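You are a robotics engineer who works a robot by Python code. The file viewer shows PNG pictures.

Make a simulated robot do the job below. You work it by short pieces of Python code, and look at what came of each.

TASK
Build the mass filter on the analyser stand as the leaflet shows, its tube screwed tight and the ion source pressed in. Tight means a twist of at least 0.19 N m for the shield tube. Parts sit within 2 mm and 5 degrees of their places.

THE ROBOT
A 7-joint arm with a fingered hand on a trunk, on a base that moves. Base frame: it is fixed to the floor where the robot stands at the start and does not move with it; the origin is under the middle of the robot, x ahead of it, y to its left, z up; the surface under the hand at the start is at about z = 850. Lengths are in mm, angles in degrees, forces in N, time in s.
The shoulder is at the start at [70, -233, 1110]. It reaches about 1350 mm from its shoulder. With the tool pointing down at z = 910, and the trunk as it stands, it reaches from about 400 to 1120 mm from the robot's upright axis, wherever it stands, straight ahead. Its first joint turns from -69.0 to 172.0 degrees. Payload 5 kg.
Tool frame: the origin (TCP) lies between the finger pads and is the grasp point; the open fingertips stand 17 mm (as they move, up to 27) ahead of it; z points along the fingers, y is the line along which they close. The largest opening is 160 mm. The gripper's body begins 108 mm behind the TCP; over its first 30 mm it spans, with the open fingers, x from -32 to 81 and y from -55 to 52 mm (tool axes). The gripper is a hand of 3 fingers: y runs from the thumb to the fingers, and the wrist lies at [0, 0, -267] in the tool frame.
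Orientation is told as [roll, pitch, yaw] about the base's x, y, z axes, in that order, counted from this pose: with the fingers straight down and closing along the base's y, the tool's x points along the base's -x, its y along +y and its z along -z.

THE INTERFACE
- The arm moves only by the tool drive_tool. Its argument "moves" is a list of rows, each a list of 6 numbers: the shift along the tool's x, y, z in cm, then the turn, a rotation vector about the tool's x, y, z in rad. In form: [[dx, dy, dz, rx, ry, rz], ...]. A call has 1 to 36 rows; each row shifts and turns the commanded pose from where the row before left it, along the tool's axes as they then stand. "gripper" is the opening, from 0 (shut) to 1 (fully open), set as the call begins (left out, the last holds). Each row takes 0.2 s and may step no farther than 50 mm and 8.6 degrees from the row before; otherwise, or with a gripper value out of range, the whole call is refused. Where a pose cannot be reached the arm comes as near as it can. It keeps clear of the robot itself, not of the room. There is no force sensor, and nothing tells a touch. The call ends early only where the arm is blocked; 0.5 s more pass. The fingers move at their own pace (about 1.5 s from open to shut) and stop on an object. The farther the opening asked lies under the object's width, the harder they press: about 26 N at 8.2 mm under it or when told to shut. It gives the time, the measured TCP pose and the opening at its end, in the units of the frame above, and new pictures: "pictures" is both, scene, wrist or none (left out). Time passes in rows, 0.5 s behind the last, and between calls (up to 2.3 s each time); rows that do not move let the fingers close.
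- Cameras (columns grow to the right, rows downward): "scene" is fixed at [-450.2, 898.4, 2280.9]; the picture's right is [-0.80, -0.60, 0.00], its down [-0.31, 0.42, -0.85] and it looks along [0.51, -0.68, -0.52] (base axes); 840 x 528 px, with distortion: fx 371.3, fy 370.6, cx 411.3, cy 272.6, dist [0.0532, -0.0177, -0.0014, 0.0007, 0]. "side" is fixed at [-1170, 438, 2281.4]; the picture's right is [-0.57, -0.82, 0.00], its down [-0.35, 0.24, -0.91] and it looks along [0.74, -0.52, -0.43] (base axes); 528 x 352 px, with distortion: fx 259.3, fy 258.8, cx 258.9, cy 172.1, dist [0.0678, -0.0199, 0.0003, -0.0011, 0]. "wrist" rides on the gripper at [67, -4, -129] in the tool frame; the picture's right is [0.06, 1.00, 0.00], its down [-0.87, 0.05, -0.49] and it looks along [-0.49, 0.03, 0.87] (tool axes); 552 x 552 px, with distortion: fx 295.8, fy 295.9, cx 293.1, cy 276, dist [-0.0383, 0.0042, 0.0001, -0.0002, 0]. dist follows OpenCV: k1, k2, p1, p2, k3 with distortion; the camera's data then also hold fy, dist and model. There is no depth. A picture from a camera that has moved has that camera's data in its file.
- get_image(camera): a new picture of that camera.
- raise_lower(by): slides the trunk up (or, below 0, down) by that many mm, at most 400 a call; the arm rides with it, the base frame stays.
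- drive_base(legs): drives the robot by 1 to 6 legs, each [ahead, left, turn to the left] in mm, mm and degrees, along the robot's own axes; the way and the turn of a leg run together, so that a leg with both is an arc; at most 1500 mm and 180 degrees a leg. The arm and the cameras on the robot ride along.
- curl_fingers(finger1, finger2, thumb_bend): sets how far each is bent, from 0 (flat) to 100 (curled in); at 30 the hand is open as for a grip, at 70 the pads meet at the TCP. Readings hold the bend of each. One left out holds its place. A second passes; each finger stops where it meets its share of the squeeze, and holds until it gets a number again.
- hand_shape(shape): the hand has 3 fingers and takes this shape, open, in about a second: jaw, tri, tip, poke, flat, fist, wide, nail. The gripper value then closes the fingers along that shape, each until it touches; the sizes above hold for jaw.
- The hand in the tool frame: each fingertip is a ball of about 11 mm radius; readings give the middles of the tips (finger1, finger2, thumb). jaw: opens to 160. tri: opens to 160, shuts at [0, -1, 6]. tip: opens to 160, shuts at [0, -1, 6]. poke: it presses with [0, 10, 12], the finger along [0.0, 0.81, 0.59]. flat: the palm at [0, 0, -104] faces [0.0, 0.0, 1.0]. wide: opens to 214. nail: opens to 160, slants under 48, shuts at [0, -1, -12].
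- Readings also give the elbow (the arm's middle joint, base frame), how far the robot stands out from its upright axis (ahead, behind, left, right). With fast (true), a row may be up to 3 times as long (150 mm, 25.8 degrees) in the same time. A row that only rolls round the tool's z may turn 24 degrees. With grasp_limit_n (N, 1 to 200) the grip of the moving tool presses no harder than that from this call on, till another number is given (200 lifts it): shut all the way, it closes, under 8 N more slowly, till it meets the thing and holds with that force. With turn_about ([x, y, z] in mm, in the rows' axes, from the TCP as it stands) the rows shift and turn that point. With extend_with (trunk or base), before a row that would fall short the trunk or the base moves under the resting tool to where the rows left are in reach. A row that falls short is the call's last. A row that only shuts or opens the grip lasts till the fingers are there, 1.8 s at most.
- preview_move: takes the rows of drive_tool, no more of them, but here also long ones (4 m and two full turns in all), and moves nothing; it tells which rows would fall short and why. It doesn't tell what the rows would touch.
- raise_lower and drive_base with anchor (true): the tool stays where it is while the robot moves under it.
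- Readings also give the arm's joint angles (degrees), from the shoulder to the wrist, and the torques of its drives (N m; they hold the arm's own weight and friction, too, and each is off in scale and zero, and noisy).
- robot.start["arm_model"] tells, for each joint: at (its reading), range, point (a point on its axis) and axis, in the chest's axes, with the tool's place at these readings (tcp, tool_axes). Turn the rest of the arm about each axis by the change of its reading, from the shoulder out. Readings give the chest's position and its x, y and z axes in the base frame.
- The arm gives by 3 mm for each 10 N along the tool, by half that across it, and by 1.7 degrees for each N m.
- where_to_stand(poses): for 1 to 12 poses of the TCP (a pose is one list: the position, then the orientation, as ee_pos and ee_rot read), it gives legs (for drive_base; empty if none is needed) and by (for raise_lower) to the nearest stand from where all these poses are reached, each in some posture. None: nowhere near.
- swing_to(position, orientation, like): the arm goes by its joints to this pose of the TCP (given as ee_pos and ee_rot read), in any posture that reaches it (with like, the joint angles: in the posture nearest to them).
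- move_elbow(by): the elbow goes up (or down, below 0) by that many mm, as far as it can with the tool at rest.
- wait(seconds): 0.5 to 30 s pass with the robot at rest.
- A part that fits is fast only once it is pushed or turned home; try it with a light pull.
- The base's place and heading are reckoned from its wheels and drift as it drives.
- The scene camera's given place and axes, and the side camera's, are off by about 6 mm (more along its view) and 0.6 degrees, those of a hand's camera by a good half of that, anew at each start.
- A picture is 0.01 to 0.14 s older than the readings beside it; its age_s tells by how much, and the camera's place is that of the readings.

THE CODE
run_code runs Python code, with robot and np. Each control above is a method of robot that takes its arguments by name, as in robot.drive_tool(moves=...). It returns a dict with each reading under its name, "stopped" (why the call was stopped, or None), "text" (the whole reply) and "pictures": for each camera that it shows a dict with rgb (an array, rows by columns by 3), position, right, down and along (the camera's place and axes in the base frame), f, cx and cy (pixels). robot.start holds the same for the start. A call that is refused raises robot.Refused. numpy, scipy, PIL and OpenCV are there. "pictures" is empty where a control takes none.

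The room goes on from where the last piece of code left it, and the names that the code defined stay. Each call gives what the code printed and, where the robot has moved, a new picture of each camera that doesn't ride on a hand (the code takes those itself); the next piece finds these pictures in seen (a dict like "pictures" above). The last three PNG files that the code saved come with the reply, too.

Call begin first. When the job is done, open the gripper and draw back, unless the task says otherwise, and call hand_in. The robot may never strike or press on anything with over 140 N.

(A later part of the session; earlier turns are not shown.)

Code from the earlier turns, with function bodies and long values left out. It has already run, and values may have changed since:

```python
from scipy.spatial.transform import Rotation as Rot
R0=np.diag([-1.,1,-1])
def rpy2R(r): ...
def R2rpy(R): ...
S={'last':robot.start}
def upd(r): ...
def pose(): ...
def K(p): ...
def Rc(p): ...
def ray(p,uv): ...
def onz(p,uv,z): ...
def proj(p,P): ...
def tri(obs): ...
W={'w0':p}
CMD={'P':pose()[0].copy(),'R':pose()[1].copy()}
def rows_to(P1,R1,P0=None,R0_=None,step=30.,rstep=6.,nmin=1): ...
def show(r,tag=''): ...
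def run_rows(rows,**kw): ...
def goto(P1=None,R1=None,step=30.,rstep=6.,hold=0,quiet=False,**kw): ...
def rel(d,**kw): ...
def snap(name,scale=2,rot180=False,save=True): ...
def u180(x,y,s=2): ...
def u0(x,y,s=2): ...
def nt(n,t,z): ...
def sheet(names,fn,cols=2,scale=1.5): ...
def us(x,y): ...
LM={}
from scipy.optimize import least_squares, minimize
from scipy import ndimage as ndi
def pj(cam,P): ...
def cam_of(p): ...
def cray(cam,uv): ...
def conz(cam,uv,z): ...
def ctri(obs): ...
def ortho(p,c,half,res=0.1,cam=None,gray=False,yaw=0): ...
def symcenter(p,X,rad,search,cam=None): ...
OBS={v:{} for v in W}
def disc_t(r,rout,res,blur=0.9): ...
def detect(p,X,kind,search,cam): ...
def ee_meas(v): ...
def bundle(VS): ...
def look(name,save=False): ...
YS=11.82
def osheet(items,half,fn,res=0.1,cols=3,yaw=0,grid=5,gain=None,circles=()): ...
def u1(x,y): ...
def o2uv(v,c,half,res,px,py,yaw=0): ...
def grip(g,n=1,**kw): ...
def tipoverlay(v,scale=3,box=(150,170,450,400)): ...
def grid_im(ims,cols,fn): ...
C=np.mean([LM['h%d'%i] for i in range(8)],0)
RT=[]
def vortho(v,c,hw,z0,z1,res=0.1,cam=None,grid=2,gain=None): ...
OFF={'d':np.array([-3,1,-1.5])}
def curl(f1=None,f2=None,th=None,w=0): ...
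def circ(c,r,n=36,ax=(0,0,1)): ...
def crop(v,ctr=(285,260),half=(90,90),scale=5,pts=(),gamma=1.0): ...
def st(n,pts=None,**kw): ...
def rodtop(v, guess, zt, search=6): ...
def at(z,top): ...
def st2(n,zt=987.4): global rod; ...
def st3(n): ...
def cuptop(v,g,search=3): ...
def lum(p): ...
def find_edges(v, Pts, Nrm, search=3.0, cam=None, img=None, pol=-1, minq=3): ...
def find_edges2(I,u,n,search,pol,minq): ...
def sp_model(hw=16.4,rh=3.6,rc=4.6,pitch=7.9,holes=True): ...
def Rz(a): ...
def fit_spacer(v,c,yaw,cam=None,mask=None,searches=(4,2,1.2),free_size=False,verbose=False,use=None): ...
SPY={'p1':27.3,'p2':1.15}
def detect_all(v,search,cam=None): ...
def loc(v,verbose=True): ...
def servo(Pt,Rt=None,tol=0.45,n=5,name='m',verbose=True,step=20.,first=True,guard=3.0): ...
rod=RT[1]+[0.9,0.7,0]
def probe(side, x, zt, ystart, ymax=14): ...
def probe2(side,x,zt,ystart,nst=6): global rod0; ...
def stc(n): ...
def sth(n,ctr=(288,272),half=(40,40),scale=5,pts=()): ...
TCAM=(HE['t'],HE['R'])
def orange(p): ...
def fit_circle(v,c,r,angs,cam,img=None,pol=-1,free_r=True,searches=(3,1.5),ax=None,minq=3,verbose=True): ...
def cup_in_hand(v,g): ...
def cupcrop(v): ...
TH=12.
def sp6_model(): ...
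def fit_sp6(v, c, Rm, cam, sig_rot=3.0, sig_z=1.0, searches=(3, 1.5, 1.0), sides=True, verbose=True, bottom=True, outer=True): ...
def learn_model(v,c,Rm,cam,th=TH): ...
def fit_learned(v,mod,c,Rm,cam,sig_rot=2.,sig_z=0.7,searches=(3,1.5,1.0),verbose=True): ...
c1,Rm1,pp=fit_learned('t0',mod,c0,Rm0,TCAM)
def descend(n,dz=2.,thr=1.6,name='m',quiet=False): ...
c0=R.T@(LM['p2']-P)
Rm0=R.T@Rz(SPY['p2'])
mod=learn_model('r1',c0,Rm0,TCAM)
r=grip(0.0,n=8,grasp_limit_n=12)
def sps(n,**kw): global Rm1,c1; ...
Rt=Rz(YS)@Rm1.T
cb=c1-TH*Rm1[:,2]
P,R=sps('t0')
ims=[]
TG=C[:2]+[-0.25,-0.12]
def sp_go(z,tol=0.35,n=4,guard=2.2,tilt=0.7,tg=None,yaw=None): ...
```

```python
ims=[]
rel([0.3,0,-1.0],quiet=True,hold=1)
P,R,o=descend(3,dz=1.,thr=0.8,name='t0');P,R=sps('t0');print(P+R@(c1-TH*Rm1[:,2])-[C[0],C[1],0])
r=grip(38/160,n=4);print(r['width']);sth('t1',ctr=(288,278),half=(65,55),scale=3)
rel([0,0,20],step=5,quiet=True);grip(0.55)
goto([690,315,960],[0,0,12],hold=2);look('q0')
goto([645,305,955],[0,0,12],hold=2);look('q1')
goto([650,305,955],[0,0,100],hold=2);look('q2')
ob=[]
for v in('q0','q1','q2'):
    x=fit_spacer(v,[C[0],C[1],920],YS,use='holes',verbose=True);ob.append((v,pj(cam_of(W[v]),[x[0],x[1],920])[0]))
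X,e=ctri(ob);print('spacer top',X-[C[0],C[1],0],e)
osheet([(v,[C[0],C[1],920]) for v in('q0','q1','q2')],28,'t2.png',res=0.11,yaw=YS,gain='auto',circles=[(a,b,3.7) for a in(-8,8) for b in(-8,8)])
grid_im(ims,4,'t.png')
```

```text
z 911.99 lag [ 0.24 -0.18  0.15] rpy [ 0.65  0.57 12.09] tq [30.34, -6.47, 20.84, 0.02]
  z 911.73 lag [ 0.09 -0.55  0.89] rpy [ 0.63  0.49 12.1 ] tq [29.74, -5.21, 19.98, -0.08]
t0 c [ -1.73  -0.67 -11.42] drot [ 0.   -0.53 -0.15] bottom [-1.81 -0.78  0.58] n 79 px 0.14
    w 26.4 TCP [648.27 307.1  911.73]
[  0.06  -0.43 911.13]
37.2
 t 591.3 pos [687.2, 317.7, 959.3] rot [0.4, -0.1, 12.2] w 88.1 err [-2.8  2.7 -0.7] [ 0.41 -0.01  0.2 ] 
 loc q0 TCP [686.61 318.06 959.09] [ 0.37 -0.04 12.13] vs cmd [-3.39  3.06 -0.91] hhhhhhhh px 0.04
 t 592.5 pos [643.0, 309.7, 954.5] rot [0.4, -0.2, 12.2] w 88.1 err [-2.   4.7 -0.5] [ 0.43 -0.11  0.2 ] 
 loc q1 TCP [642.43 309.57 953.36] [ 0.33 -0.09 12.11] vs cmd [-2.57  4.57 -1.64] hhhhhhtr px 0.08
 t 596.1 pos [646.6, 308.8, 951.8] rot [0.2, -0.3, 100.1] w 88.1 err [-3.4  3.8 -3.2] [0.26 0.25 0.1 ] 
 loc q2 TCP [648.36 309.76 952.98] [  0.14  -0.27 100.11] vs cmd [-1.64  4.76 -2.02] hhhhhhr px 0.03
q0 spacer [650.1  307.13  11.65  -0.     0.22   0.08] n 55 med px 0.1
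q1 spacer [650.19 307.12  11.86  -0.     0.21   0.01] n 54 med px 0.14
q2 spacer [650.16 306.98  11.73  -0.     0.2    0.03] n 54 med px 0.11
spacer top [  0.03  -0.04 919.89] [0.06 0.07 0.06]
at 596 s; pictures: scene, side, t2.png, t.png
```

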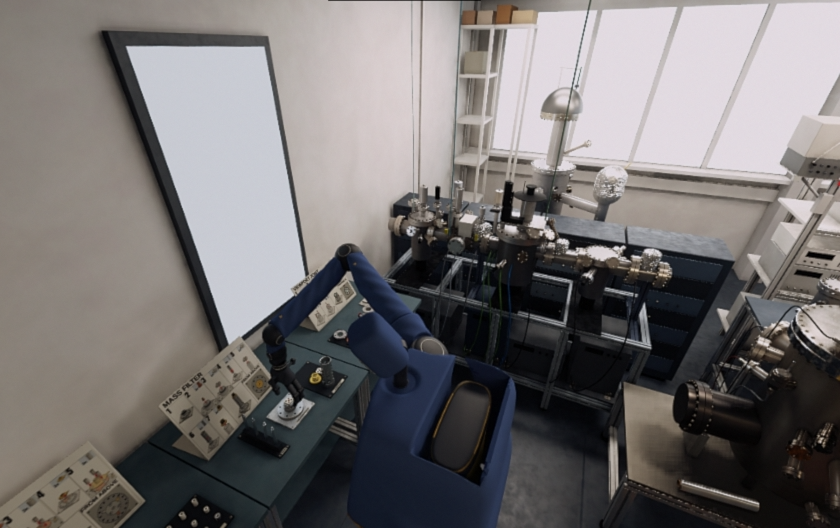

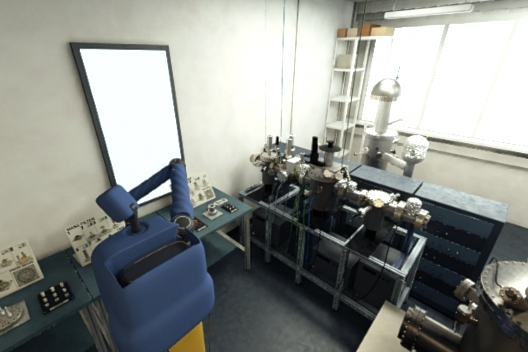

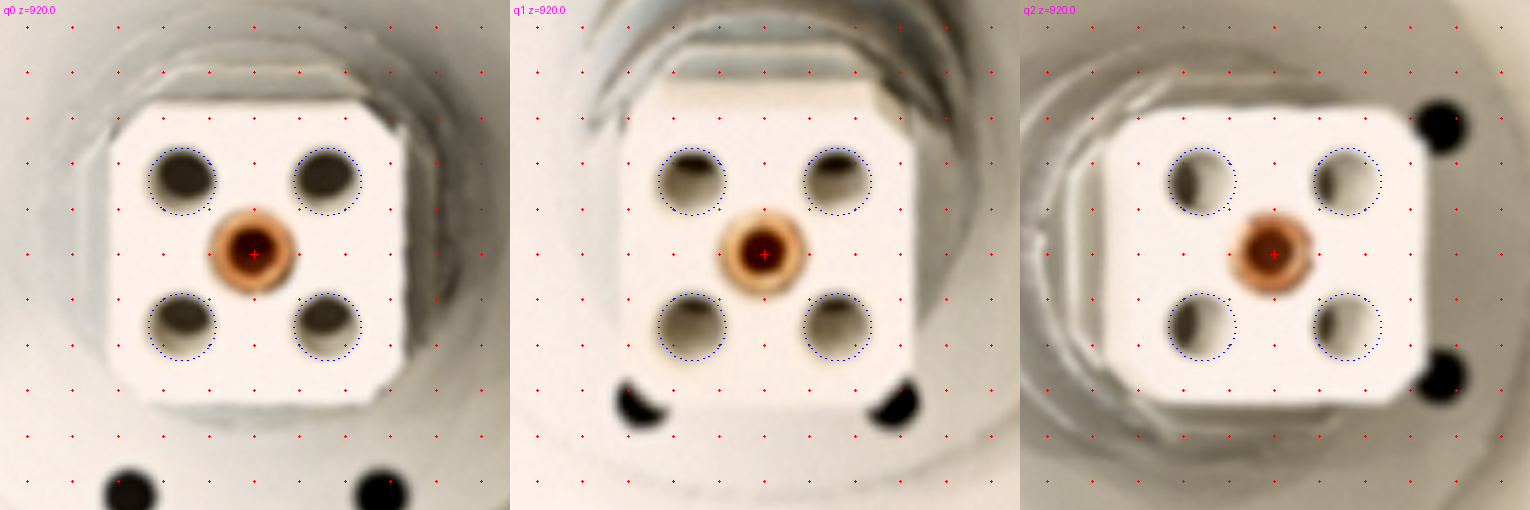

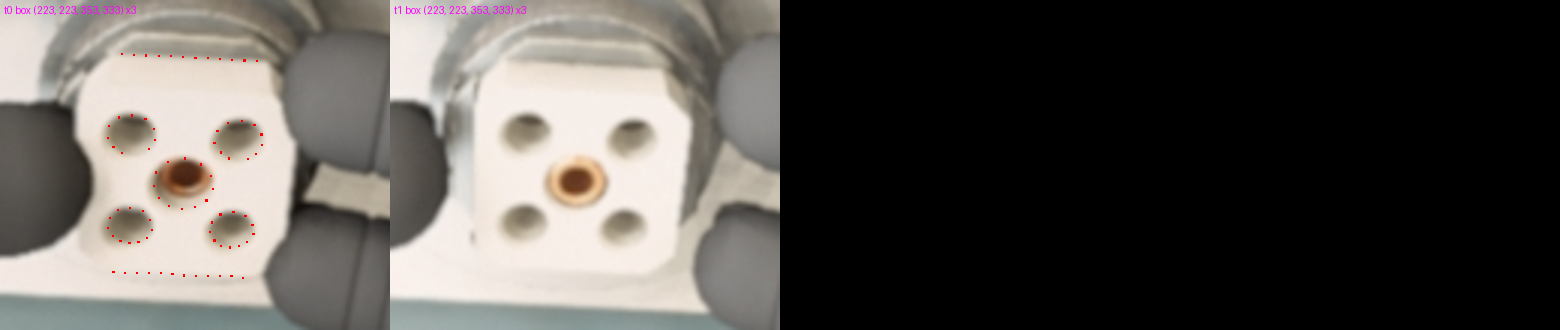

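```python
SPC=np.array([C[0]+0.03,C[1]-0.04,919.9]);SPYAW=11.75;ACT=['p1']
HOLE={k:SPC+Rz(SPYAW)@[a*8,b*8,0] for k,(a,b) in dict(A=(1,1),B=(1,-1),C=(-1,1),D=(-1,-1)).items()}
goto([640,330,1060],[0,0,12]);upd(robot.hand_shape(shape='jaw'));grip(0.3,grasp_limit_n=15);curl(45,62,62);curl(45,62,62)
OFF['d']=np.array([-3.5,4.5,-2.]);Rg=rpy2R([0,0,12]);GR=np.array([-8.7,-0.8,-9.3])
def rod_approach(i):
    global rod
    goto(np.r_[RT[i][:2],1050]-Rg@GR-OFF['d'],Rg,quiet=True)
    servo(RT[i]+[0,0,32]-Rg@GR,Rg,name='g0',tol=1.0);rod=rodtop('g0',RT[i],987.4,9);print('lean',rod-RT[i])
    b=RT[i]+(rod-RT[i])*0.87
    servo(np.r_[b[:2],987.4]-Rg@GR,Rg,name='g1',tol=0.4,step=10,n=6);rod=rodtop('g1',rod,987.4,3);P,R=W['g1']['tcp'];print('top in tool',R.T@(rod-P))
rod_approach(0)
ims=[]
def rst(n):
    snap(n,save=False);P,R=loc(n,False);g=P+R@GR;q=rodtop(n,g,g[2],4);print('   top in tool',R.T@(q-P))
    ims.append(crop(n,ctr=(285,265),half=(55,60),scale=3,pts=[circ(q,3.4)],gamma=.7))
rst('a');curl(None,67.5,67);rst('b');curl(None,68.8,67.8);rst('c');curl(None,70,68.3);rst('d');curl(None,72,68.7);rst('e')
grid_im(ims,5,'t.png')
```

```text
t 599.6 pos [637.7, 334.1, 1058.6] rot [0.3, -0.2, 11.9] w 88.1 err [-2.3  4.1 -1.4] [ 0.33 -0.13 -0.1 ] 
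curl (45, 62, 62) [46.0, 62.0, 62.0] [[14.6, 60.1, 5.8], [-15.3, 26.5, 5.7], [0.1, -28.0, 5.1]] 
curl (45, 62, 62) [45.0, 62.0, 62.0] [[14.6, 60.1, 5.8], [-15.3, 26.5, 5.7], [0.1, -28.0, 5.1]] 
servo g0 1 err [ 0.16  0.2  -0.11] rpy [ 0.28 -0.17 12.06] off [-3.34  3.85 -1.48] hhhhtrrr
lean [0.3  0.5  0.13]
servo g1 5 err [ 0.34 -0.47 -0.24] rpy [ 0.26 -0.11 12.04] off [-2.25  3.83 -1.44] hhhhtrrr
top in tool [-8.7   0.1  -9.52]
   top in tool [-8.89  0.08 -9.3 ]
curl (None, 67.5, 67) [45.0, 67.0, 66.0] [[15.6, 61.1, 5.8], [-14.8, 17.5, 7.1], [0.5, -18.4, 4.3]] 
   top in tool [-8.71 -0.29 -9.3 ]
curl (None, 68.8, 67.8) [45.0, 68.0, 66.0] [[15.6, 61.1, 5.8], [-15.0, 14.6, 6.7], [0.5, -18.4, 4.3]] 
   top in tool [-8.8  -0.31 -9.3 ]
curl (None, 70, 68.3) [45.0, 70.0, 69.0] [[15.6, 61.1, 5.8], [-14.7, 11.2, 6.7], [-0.3, -17.3, 5.2]] 
   top in tool [-8.34 -1.03 -9.3 ]
curl (None, 72, 68.7) [45.0, 71.0, 69.0] [[15.6, 61.1, 5.8], [-15.0, 9.2, 5.0], [0.5, -17.4, 5.9]] 
   top in tool [-8.42 -3.09 -9.31]
at 617 s; pictures: scene, side, t.png
```

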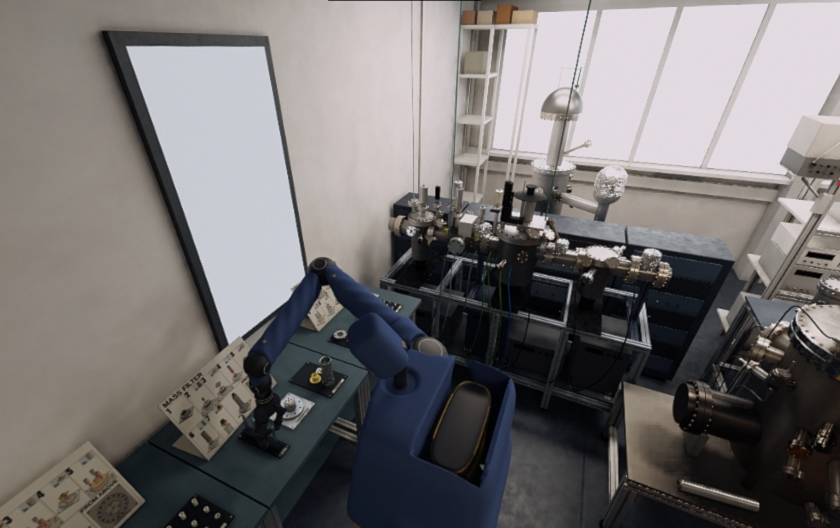

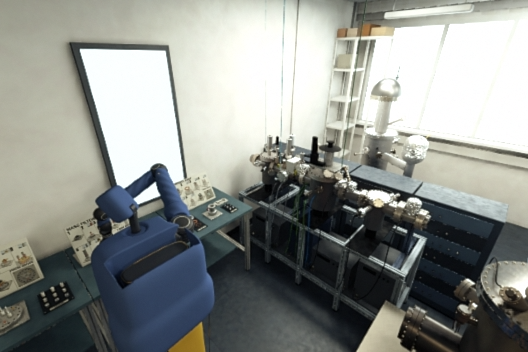

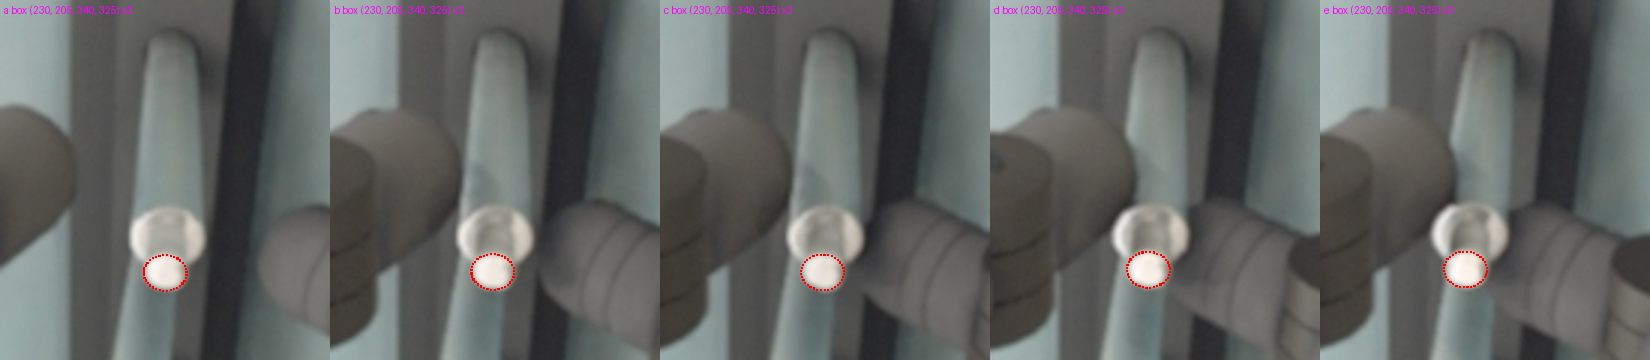

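```python
ims=[]
curl(None,72.5,69.3);rst('a');P,R=W['a']['tcp'];ZT=(R.T@(np.r_[P[:2],987.4]-P))[2];print('ZT',ZT)
rel([0,0,14],step=4,quiet=True,hold=1);rst('b');upd(robot.wait(seconds=3));rst('c')
q=rodtop('c',W['c']['tcp'][0]+W['c']['tcp'][1]@GR,(W['c']['tcp'][0]+W['c']['tcp'][1]@GR)[2],4)
rel([0,0,22],step=5,quiet=True,hold=1);rst('d')
grid_im(ims,5,'t.png');grid_im([crop('d',ctr=(290,225),half=(40,40),scale=10,gamma=.6)],1,'t2.png')
```

```text
curl (None, 72.5, 69.3) [45.0, 70.0, 68.0] [[15.6, 61.1, 5.8], [-14.7, 10.4, 4.1], [0.1, -14.3, 3.9]] 
   top in tool [-9.07  0.45 -9.29]
ZT -10.19460872955028
   top in tool [-8.6   0.65 -9.29]
   top in tool [-8.5   0.67 -9.29]
   top in tool [-9.44  2.21 -9.28]
at 624 s; pictures: scene, side, t.png, t2.png
```

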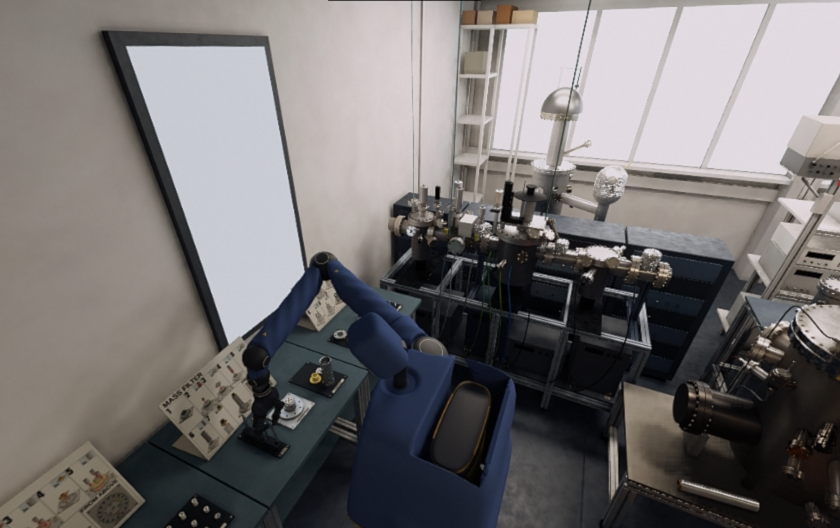

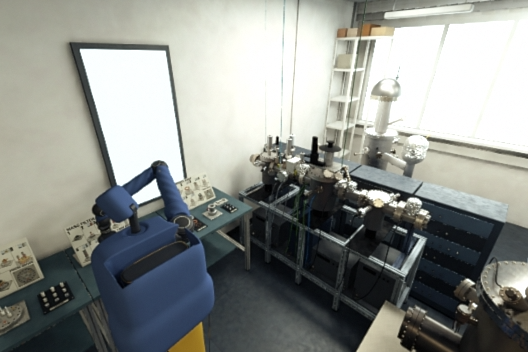

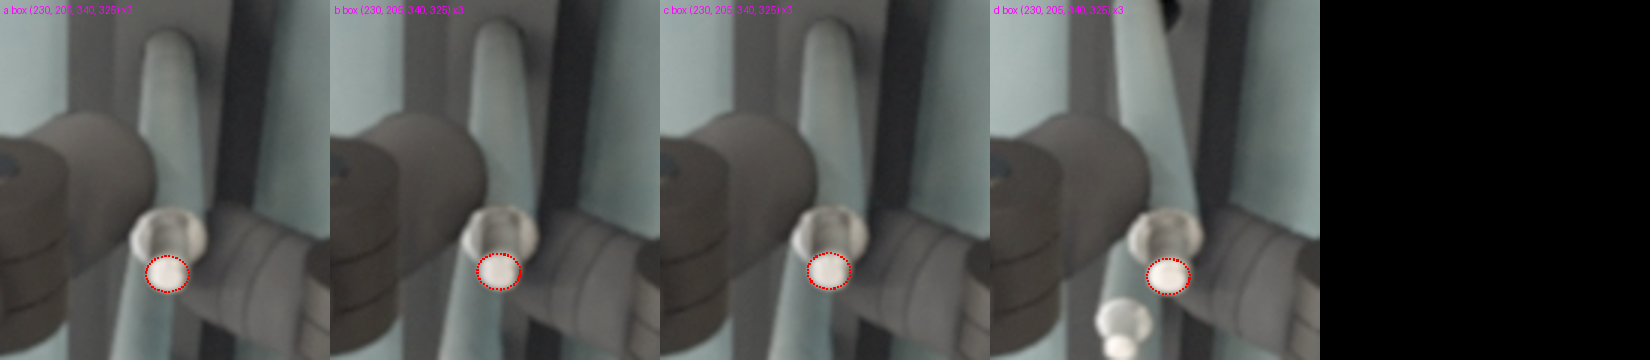

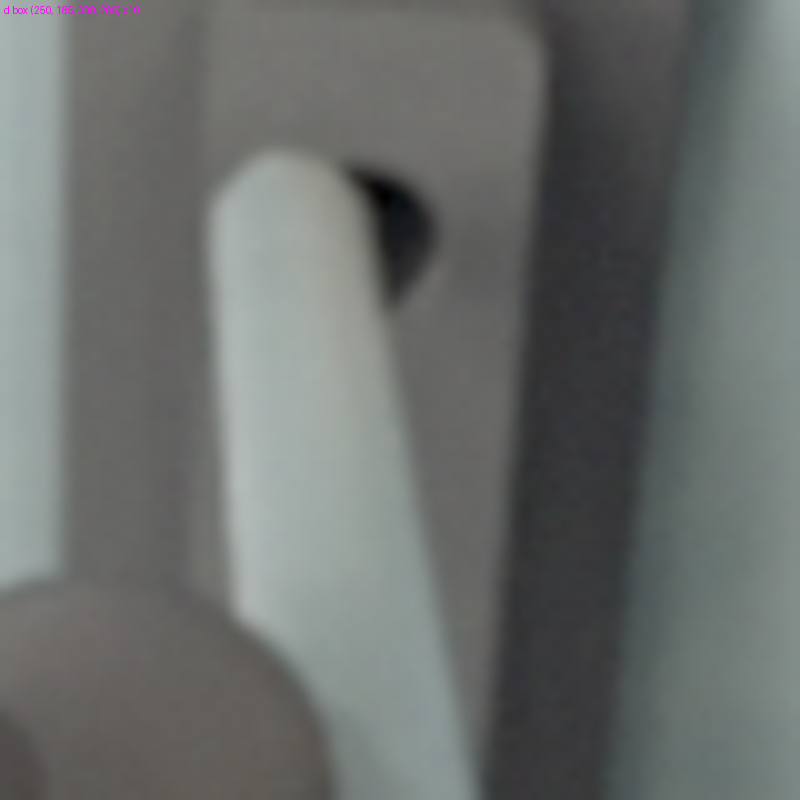

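```python
LR=131.
def rod_pts(top,ax,cam,L=None,s0=38,rr=(6.0,6.0,3.3)):
    L=L or LR;ax=ax/np.linalg.norm(ax);w=cam[0]-top;w=w-ax*(w@ax);D=np.linalg.norm(w);w/=D;e=np.cross(ax,w)
    P=[];N=[];kind=[];ca=rr[0]/D;sa=np.sqrt(1-ca*ca)
    for s in np.linspace(s0,L-14,22):
        for sg in(1,-1):n=w*ca+sg*e*sa;P.append(top+ax*s+rr[0]*n);N.append(n);kind.append(0)
    for th in np.radians(np.arange(-70,71,14)):n=w*np.cos(th)+e*np.sin(th);P.append(top+ax*(L-10.5)+rr[1]*n);N.append(n);kind.append(1)
    for th in np.radians(np.arange(0,360,24)):n=w*np.cos(th)+e*np.sin(th);P.append(top+rr[2]*n);N.append(n);kind.append(2)
    return np.array(P),np.array(N),np.array(kind)
def axis_of(t): a=np.array([np.tan(np.radians(t[0])),np.tan(np.radians(t[1])),1.]);return a/np.linalg.norm(a)
def fit_rod(v,top,tilt,cam=None,searches=(4,2.5,1.5),verbose=True,coarse=0,use_bottom=True):
    cam=cam or TCAM;p=W[v];x=np.array([top[0],top[1],tilt[0],tilt[1],0,0.]);rgb=p['rgb'].astype(np.float32)
    mk=lambda x:rod_pts(np.array([x[0],x[1],top[2]]),axis_of(x[2:4]),cam,rr=(6+x[4],6+x[4],3.3+x[5]))
    if coarse:
        Lm=lum(p);gx=ndi.gaussian_filter(Lm,1,order=(0,1));gy=ndi.gaussian_filter(Lm,1,order=(1,0));best=[]
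        for a in np.arange(-coarse,coarse+.01,.3):
            for b in np.arange(-coarse,coarse+.01,.3):
                y=x+[0,0,a,b,0,0];Pm,Nm,k=mk(y);u=pj(cam,Pm);n=pj(cam,Pm+.2*Nm)-u;n/=np.linalg.norm(n,axis=1)[:,None]
                g=np.abs(ndi.map_coordinates(gx,u.T[::-1],order=1)*n[:,0]+ndi.map_coordinates(gy,u.T[::-1],order=1)*n[:,1])
                best.append((np.sqrt(g[k==0]).mean()+np.sqrt(g[k==1]).mean(),a,b))
        _,a,b=max(best);x[2:4]+=[a,b]
    for s in searches:
        Pm,Nm,k=mk(x);q,n,ok,b=find_edges(v,Pm,Nm,s,cam,pol=0,minq=1.5)
        q2,n2,ok2,b2=find_edges(v,Pm,Nm,s,cam,pol=-1,minq=1.5);m=k==2;q[m]=q2[m];ok[m]=ok2[m]
        if not use_bottom: ok&=k!=1
        x0=x.copy()
        def f(x):return np.r_[np.arcsinh(((pj(cam,mk(x)[0])-q)*n).sum(1)[ok]/.3),x[4:]/.15,(x[2:4]-x0[2:4])/3]
        o=least_squares(f,x,diff_step=None);x=o.x
    tp=np.array([x[0],x[1],top[2]]);ax=axis_of(x[2:4])
    if verbose:print(v,'rod top',tp,'tilt',x[2:4],'tip',tp+LR*ax,'dr',x[4:],'n',[int(ok[k==j].sum()) for j in range(3)],'px',np.round(np.median(np.abs(o.fun[:-4]))*.3,2))
    return tp,x[2:4],mk(x)[0]
RH={'top':np.array([-9,2.2,ZT]),'tilt':np.array([1.,-4.])}
def rods(n,coarse=0,new=True,scale=4,pts=(),**kw):
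    if new:snap(n,save=False);loc(n,False)
    P,R=W[n]['tcp'];RH['top'],RH['tilt'],pp=fit_rod(n,RH['top'],RH['tilt'],coarse=coarse,**kw);RH['ax']=axis_of(RH['tilt']);RH['tip']=RH['top']+LR*RH['ax']
    ims.append(crop(n,ctr=(285,245),half=(45,70),scale=scale,pts=[P+pp@R.T]+list(pts),gamma=.8));return P,R
ims=[];rods('d',coarse=4,new=False)
rel([0,0,45],step=8,quiet=True,hold=1);rods('e',coarse=1.5)
goto(CMD['P']+[20,-70,0],step=8,quiet=True,hold=1);rods('f',coarse=1.5)
grid_im(ims,5,'t.png')
```

```text
d rod top [ -8.72   2.35 -10.19] tilt [ 2.98 -4.96] tip [ -1.93  -8.96 120.14] dr [0.2  0.08] n [41, 11, 14] px 0.1
e rod top [ -8.71   2.44 -10.19] tilt [ 3.11 -5.03] tip [ -1.63  -9.02 120.11] dr [0.19 0.11] n [40, 11, 14] px 0.09
f rod top [ -8.71   2.47 -10.19] tilt [ 3.24 -5.03] tip [ -1.33  -9.01 120.09] dr [0.16 0.08] n [43, 11, 14] px 0.1
at 628 s; pictures: scene, side, t.png
```

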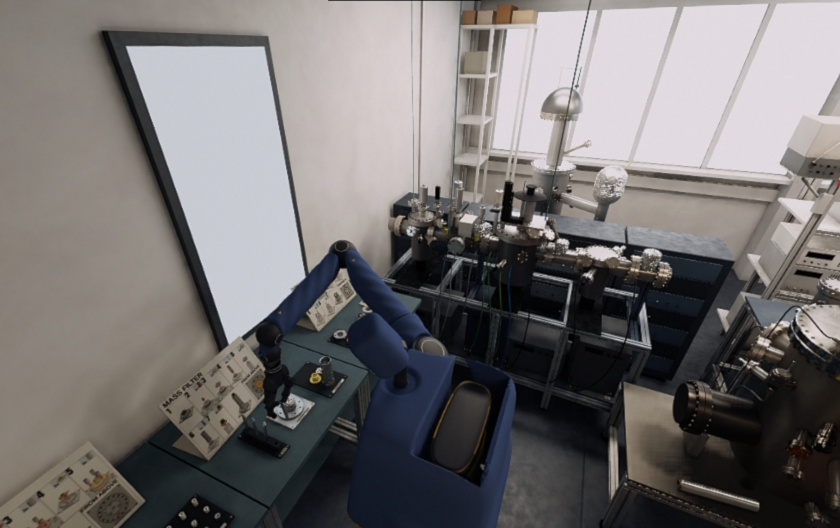

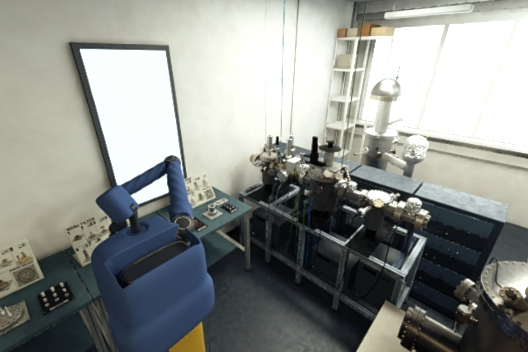

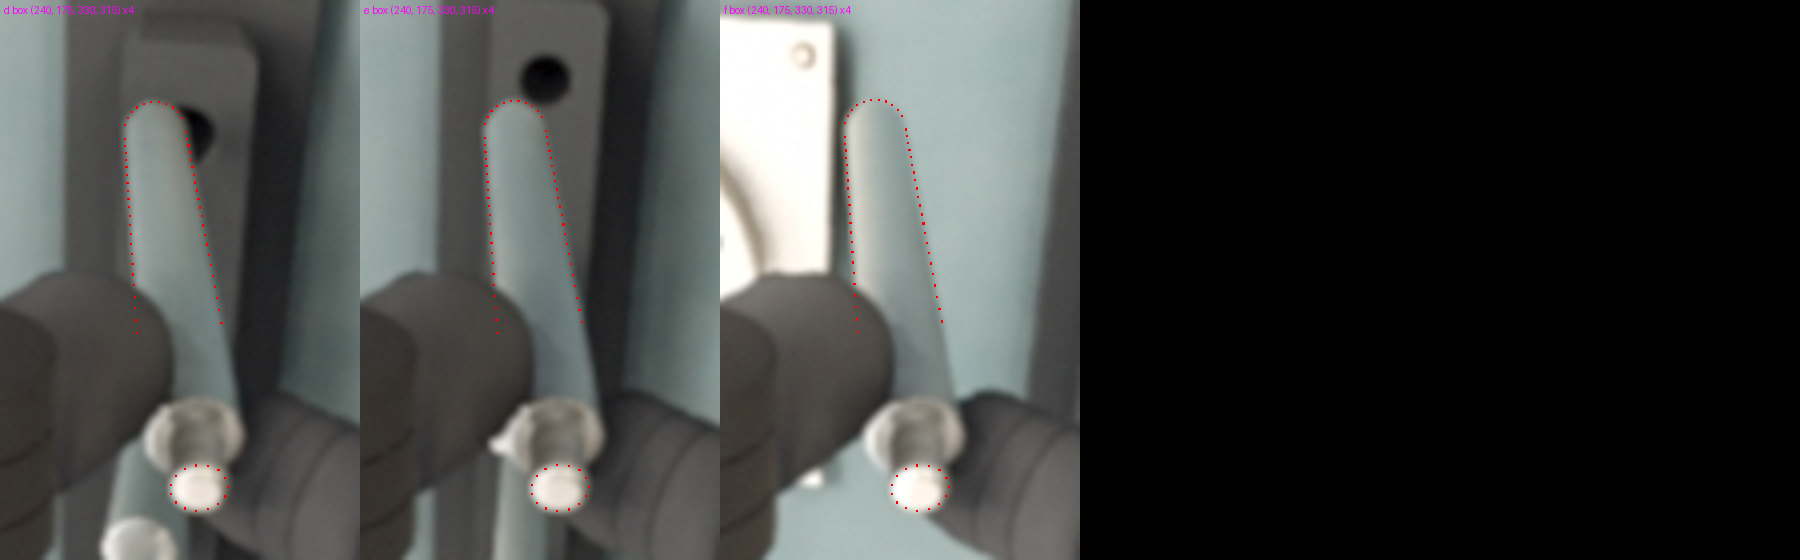

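```python
def align(a,b):
    v=np.cross(a,b);s=np.linalg.norm(v);return np.eye(3) if s<1e-9 else Rot.from_rotvec(v/s*np.arctan2(s,a@b)).as_matrix()
DOWN=np.array([0,0,-1.])
def rod_R(yaw,axw=DOWN):
    Rf=rpy2R([0,0,yaw]);return align(Rf@RH['ax'],axw/np.linalg.norm(axw))@Rf
def rod_state(n='t0'):
    P,R=W[n]['tcp'];return P+R@RH['tip'],R@RH['ax']
def holepts(): return [circ(h,3.75,18) for h in HOLE.values()]
def rod_report(k,n='t0'):
    tip,ax=rod_state(n);P,R=W[n]['tcp'];off=P-CMD['P']
    print('  tip-hole',tip-HOLE[k],'lean(top)',-ax[:2]*110,'off',off,'in-hand tilt',RH['tilt'],'top',RH['top'][:2],''.join(q[0] for q in OBS[n]));return tip,ax,off
def rod_meas(n='t0',keep=False,**kw):
    P,R=rods(n,verbose=False,pts=[np.vstack(holepts())],**kw)
    if not keep: ims.pop()
    return P,R
def rod_go(k,dz,yaw=None,axw=DOWN,tol=0.35,n=5,step=8.,dxy=(0,0),keep=True):
    tgt=HOLE[k]+[dxy[0],dxy[1],dz]
    for i in range(n):
        P,R=W['t0']['tcp'];Rerr=R@CMD['R'].T;off=P-CMD['P']
        tip,ax=rod_state();Rt=CMD['R']
        if i==0 and yaw is not None: Rt=Rerr.T@rod_R(yaw,axw)
        elif np.degrees(np.arccos(np.clip(ax@axw/np.linalg.norm(axw),-1,1)))>0.5: Rt=align(ax,axw/np.linalg.norm(axw))@CMD['R']
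        Pt=tgt-(Rerr@Rt)@RH['tip']-off
        goto(Pt,Rt,step=step,rstep=4,quiet=True,hold=2);rod_meas(coarse=0.9 if i==0 else 0);tip,ax=rod_state()
        e=tip-tgt
        if np.abs(e[:2]).max()<tol and abs(e[2])<0.7:break
    rod_report(k)
    if keep: rod_meas(keep=True,new=False)
ims=[];rod_meas()
rod_go('A',20,yaw=12,tol=1,n=2)
rod_go('A',6,tol=0.5)
rod_go('A',2.5,tol=0.3)
grid_im(ims,5,'t.png');grid_im([crop('t0',ctr=(285,215),half=(35,35),scale=10,pts=[np.vstack(holepts())])],1,'t2.png')
```

```text
tip-hole [ 1.05 -0.27 20.33] lean(top) [-0.42  0.1 ] off [-2.28  2.6  -1.03] in-hand tilt [ 3.02 -5.38] top [-8.47  2.6 ] hhhhhhhtttrrr
  tip-hole [-3.24 -1.52  5.99] lean(top) [2.54 1.75] off [-2.67  3.38 -1.67] in-hand tilt [ 8.26 -6.18] top [-8.66  2.77] hhhhhhhttrrr
  tip-hole [-3.62 -2.03  2.68] lean(top) [2.78 1.5 ] off [-2.43  2.46 -1.15] in-hand tilt [15.52 -6.56] top [-8.94  2.08] hhhhhhhhttrr
at 640 s; pictures: scene, side, t.png, t2.png
```

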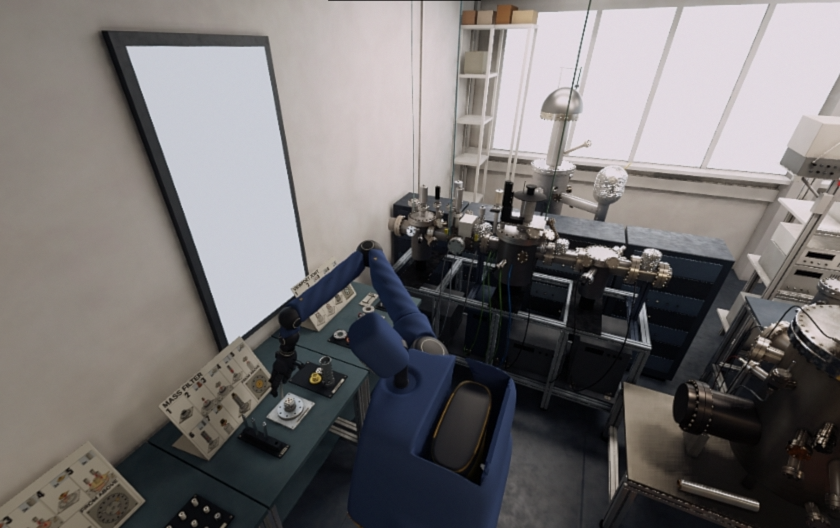

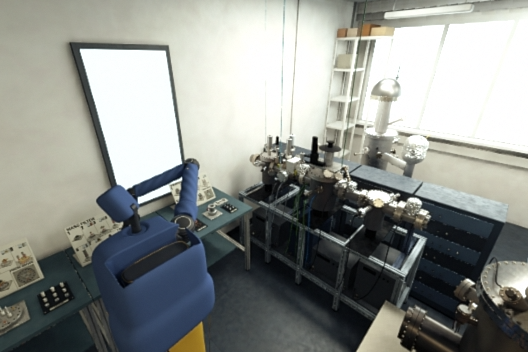

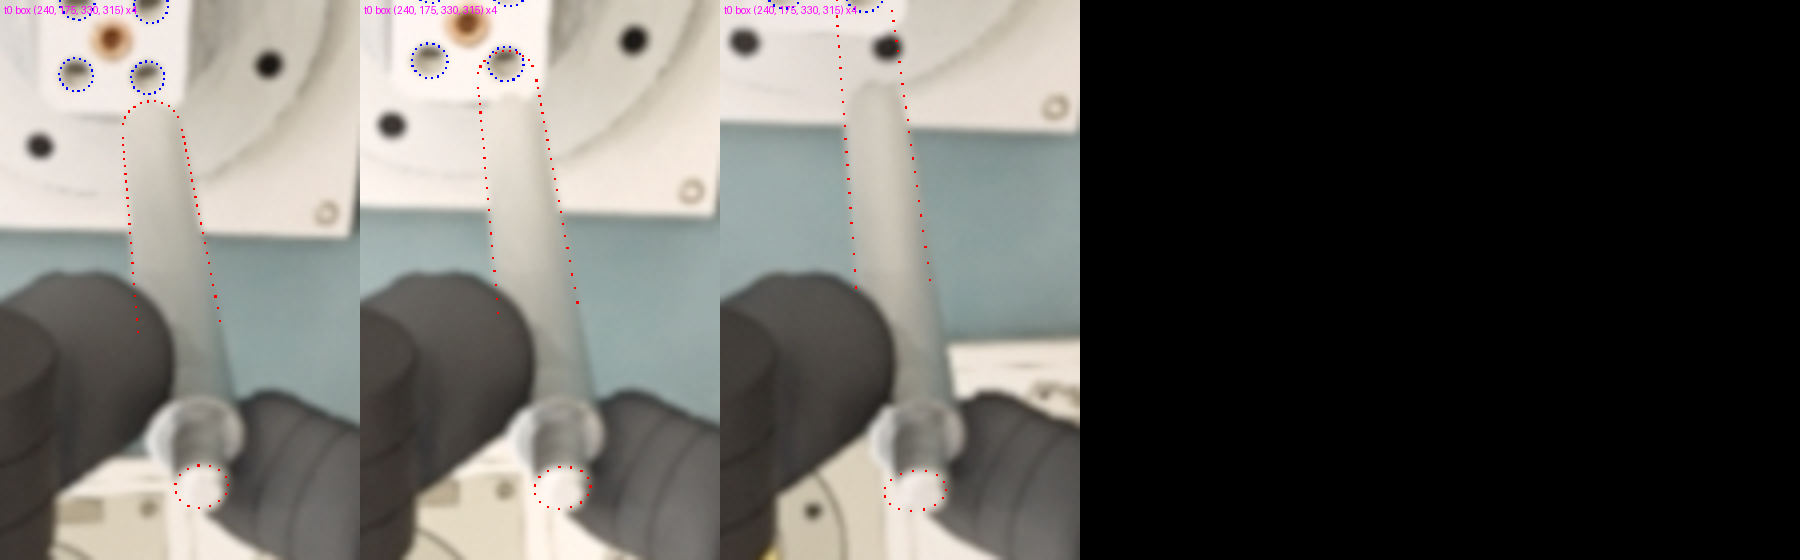

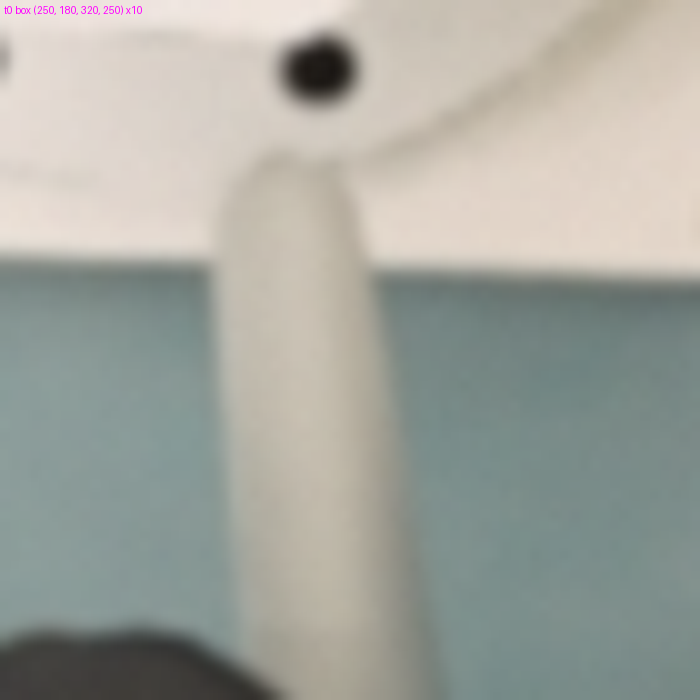

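```python
ims=[];print(S['last']['ee_rot'],S['last']['ee_pos'])
rel([0,0,25],step=8,quiet=True)
RH['top']=np.array([-8.6,2.5,ZT]);RH['tilt']=np.array([3.1,-5.3]);RH['ax']=axis_of(RH['tilt']);RH['tip']=RH['top']+LR*RH['ax']
OFF['d']=np.array([-2.5,2.8,-1.3]);PARK=np.array([600,415,940.])
def rod_park(yaw,axw=DOWN,park=None,its=2):
    for i in range(its):
        Rt=rod_R(yaw,axw);goto((PARK if park is None else park)-Rt@RH['tip']-OFF['d'],Rt,step=8,rstep=4,quiet=True,hold=3);rods('t0',coarse=0.9)
rod_park(12)
grid_im(ims,5,'t.png')
```

```text
[6.1, -13.9, 11.8] [650.7, 314.2, 1042.0]
t0 rod top [ -8.63   2.97 -10.19] tilt [ 3.83 -5.71] tip [  0.08 -10.03 119.87] dr [0.17 0.08] n [41, 11, 14] px 0.11
t0 rod top [ -8.57   2.99 -10.19] tilt [ 3.6  -5.73] tip [ -0.39 -10.06 119.9 ] dr [0.18 0.04] n [38, 11, 14] px 0.1
at 646 s; pictures: scene, side, t.png
```

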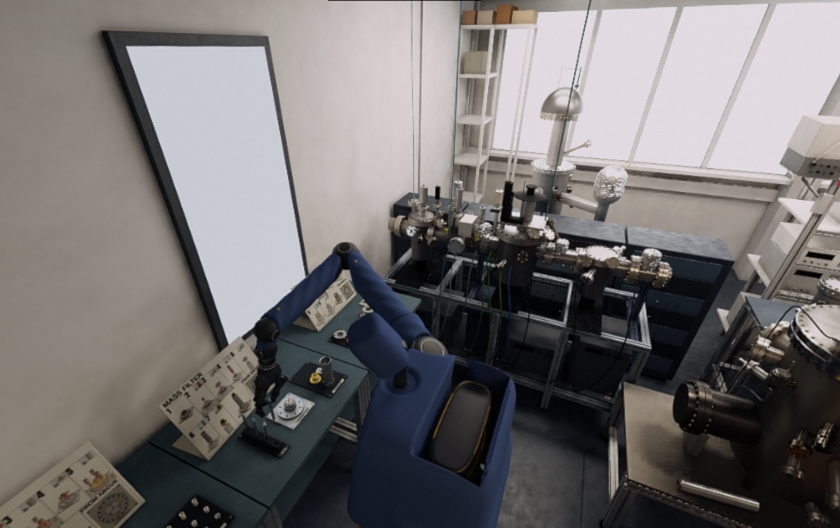

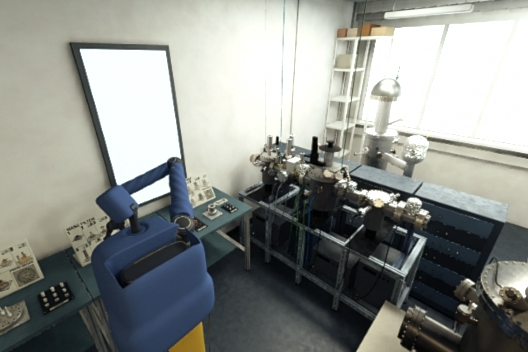

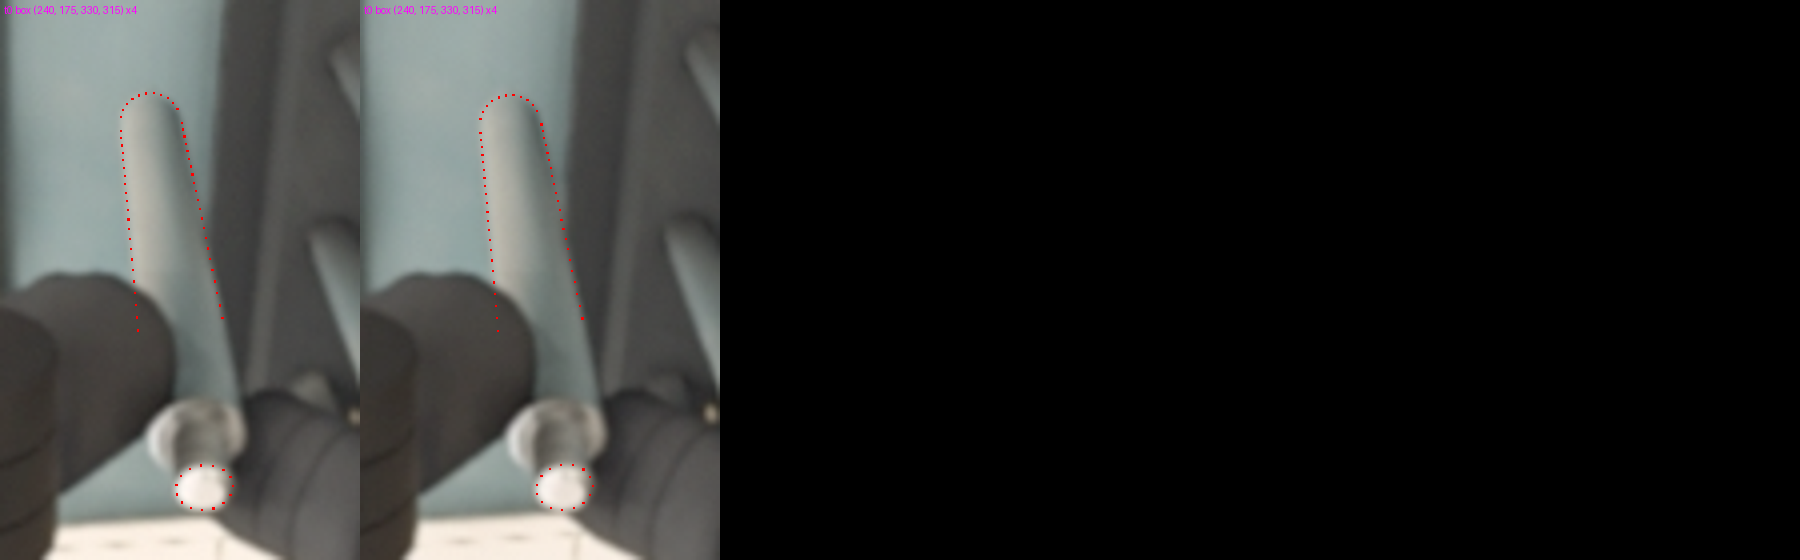

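```python
def rod_look(n='t0'):
    snap(n,save=False);return loc(n,False)
def rod_pic(n='t0',scale=7,gain=True):
    P,R=W[n]['tcp'];pp,_,k=rod_pts(RH['top'],RH['ax'],TCAM);u=pj(TCAM,RH['tip'])[0]
    g=W[n]['rgb'];W['tmp']=dict(W[n]);a=g.astype(np.float32);cx,cy=int(u[0]),int(u[1]);sub=a[cy-22:cy+38,cx-27:cx+27];lo,hi=np.percentile(sub,[3,99.8]);W['tmp']['rgb']=((a-lo)/(hi-lo)*255).clip(0,255).astype(np.uint8)
    ims.append(crop('tmp',ctr=(u[0],u[1]+8),half=(27,30),scale=scale,pts=[P+pp[k<2]@R.T,np.vstack(holepts())]))
def rod_go(k,dz,tol=0.35,n=5,step=8.,dxy=(0,0),Rt=None,guard=2.0,pic=True):
    tgt=HOLE[k]+[dxy[0],dxy[1],dz];P,R=W['t0']['tcp'];off0=P-CMD['P'];lag=0
    for i in range(n):
        P,R=W['t0']['tcp'];Rerr=R@CMD['R'].T;off=P-CMD['P'];Rn=CMD['R'] if (Rt is None or i) else Rt
        e=tgt-(P+R@RH['tip']);d=(tgt-(Rerr@Rn)@RH['tip']-off)-CMD['P']
        goto(CMD['P']+d*(1 if i==0 else 0.8),Rn,step=step,rstep=4,quiet=True,hold=2);P,R=rod_look();tip,ax=rod_state();e=tip-tgt;lag=(P-CMD['P']-off0)[2]
        if guard and lag>guard:print('GUARD lag',lag);break
        if np.abs(e[:2]).max()<tol and abs(e[2])<0.7:break
    rod_report(k)
    if pic:rod_pic()
ims=[]
rod_go('A',15,tol=1,n=2,guard=0)
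rod_go('A',2.5,tol=0.3,n=6)
grid_im(ims,4,'t.png')
```

```text
tip-hole [-0.4   0.02 15.04] lean(top) [-0.39 -0.41] off [-4.3   2.66 -1.12] in-hand tilt [ 3.6  -5.73] top [-8.57  2.99] hhhhhhhtttrrr
  tip-hole [-0.3   0.28  2.71] lean(top) [-0.29 -0.46] off [-4.38  3.39 -1.74] in-hand tilt [ 3.6  -5.73] top [-8.57  2.99] hhhhhhhtttrrr
at 655 s; pictures: scene, side, t.png
```

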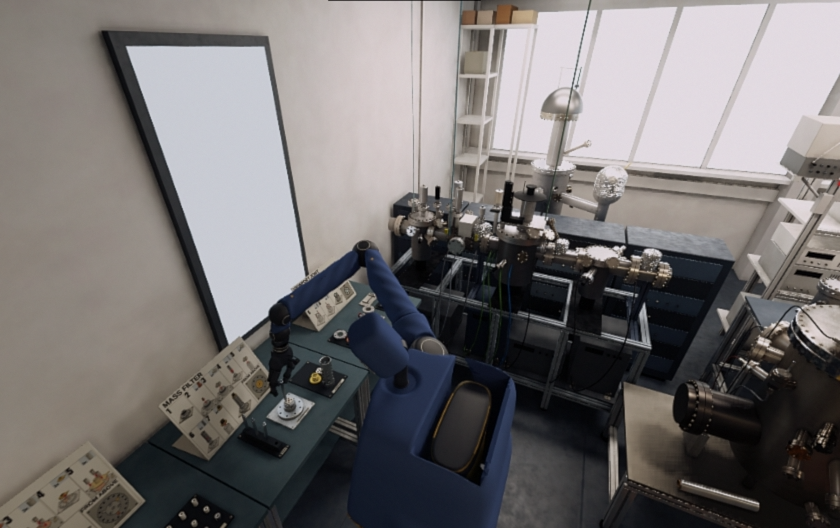

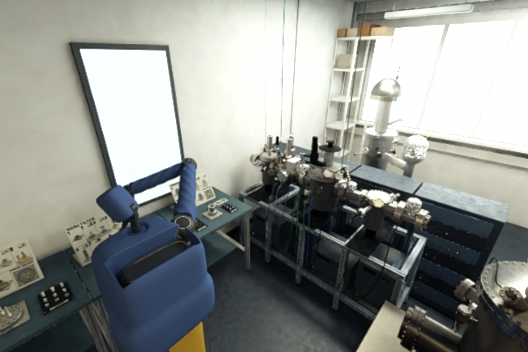

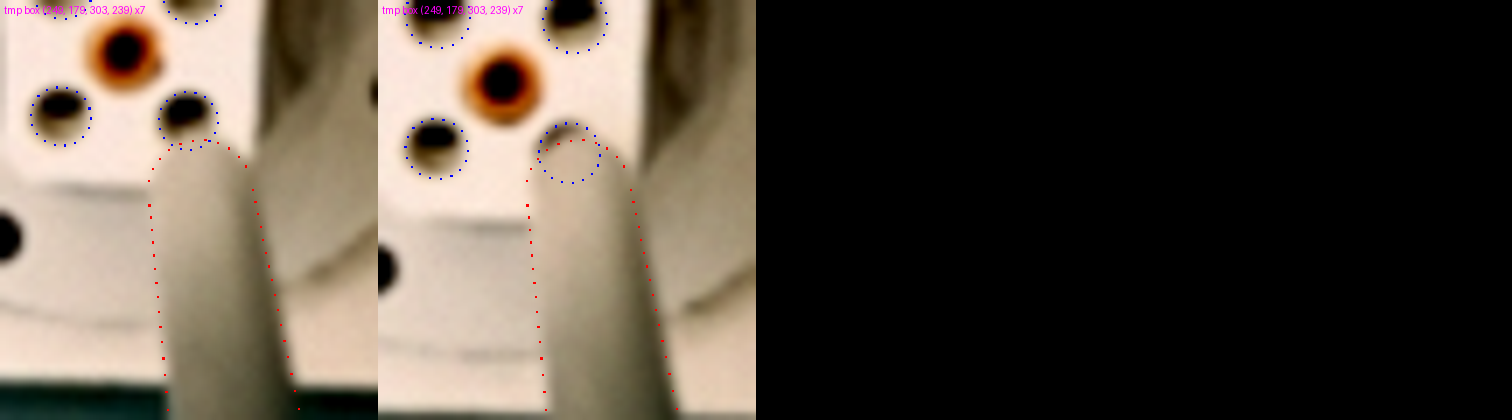

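```python
def rod_down(k,zs,thr=1.5,dxy=(0,0),gain=0.6):
    P,R=W['t0']['tcp'];off0=P-CMD['P']
    for z in zs:
        tip,ax=rod_state();P,R=W['t0']['tcp'];e=HOLE[k]+[dxy[0],dxy[1],0]-tip
        zc=HOLE[k][2]+z-(R@RH['tip'])[2]-off0[2]
        goto(np.r_[CMD['P'][:2]+gain*e[:2],zc],quiet=True,hold=2,step=1.5);P,R=rod_look();tip,ax=rod_state();lag=P-CMD['P']-off0
        g=P+R@RH['top'];q=R.T@(rodtop('t0',g,g[2],3)-P)
        print('  z cmd',z,'tip',tip-HOLE[k],'lag',lag,'top shift',(q-RH['top'])[:2],'tq',S['last']['joint torques'][:4])
        if lag[2]>thr:break
    rod_pic();return lag
ims=[]
rod_down('A',[0.8,-0.8,-2.5,-4.5])
grid_im(ims,4,'t.png')
```

```text
z cmd 0.8 tip [0.85 0.25 0.61] lag [ 0.93  0.16 -0.19] top shift [0.2  0.04] tq [29.51, -9.23, 23.18, -1.32]
  z cmd -0.8 tip [ 0.22 -0.2  -0.91] lag [ 0.89 -0.15 -0.1 ] top shift [ 0.22 -0.06] tq [29.48, -9.37, 23.34, -2.06]
  z cmd -2.5 tip [ 0.73 -0.18 -1.95] lag [ 1.45 -0.25  0.54] top shift [ 3.29 -0.62] tq [29.18, -9.68, 22.8, -1.76]
  z cmd -4.5 tip [ 0.29 -0.3  -4.15] lag [ 1.42 -0.54  0.34] top shift [ 2.51 -0.78] tq [29.84, -9.96, 22.0, -1.9]
at 658 s; pictures: scene, side, t.png
```

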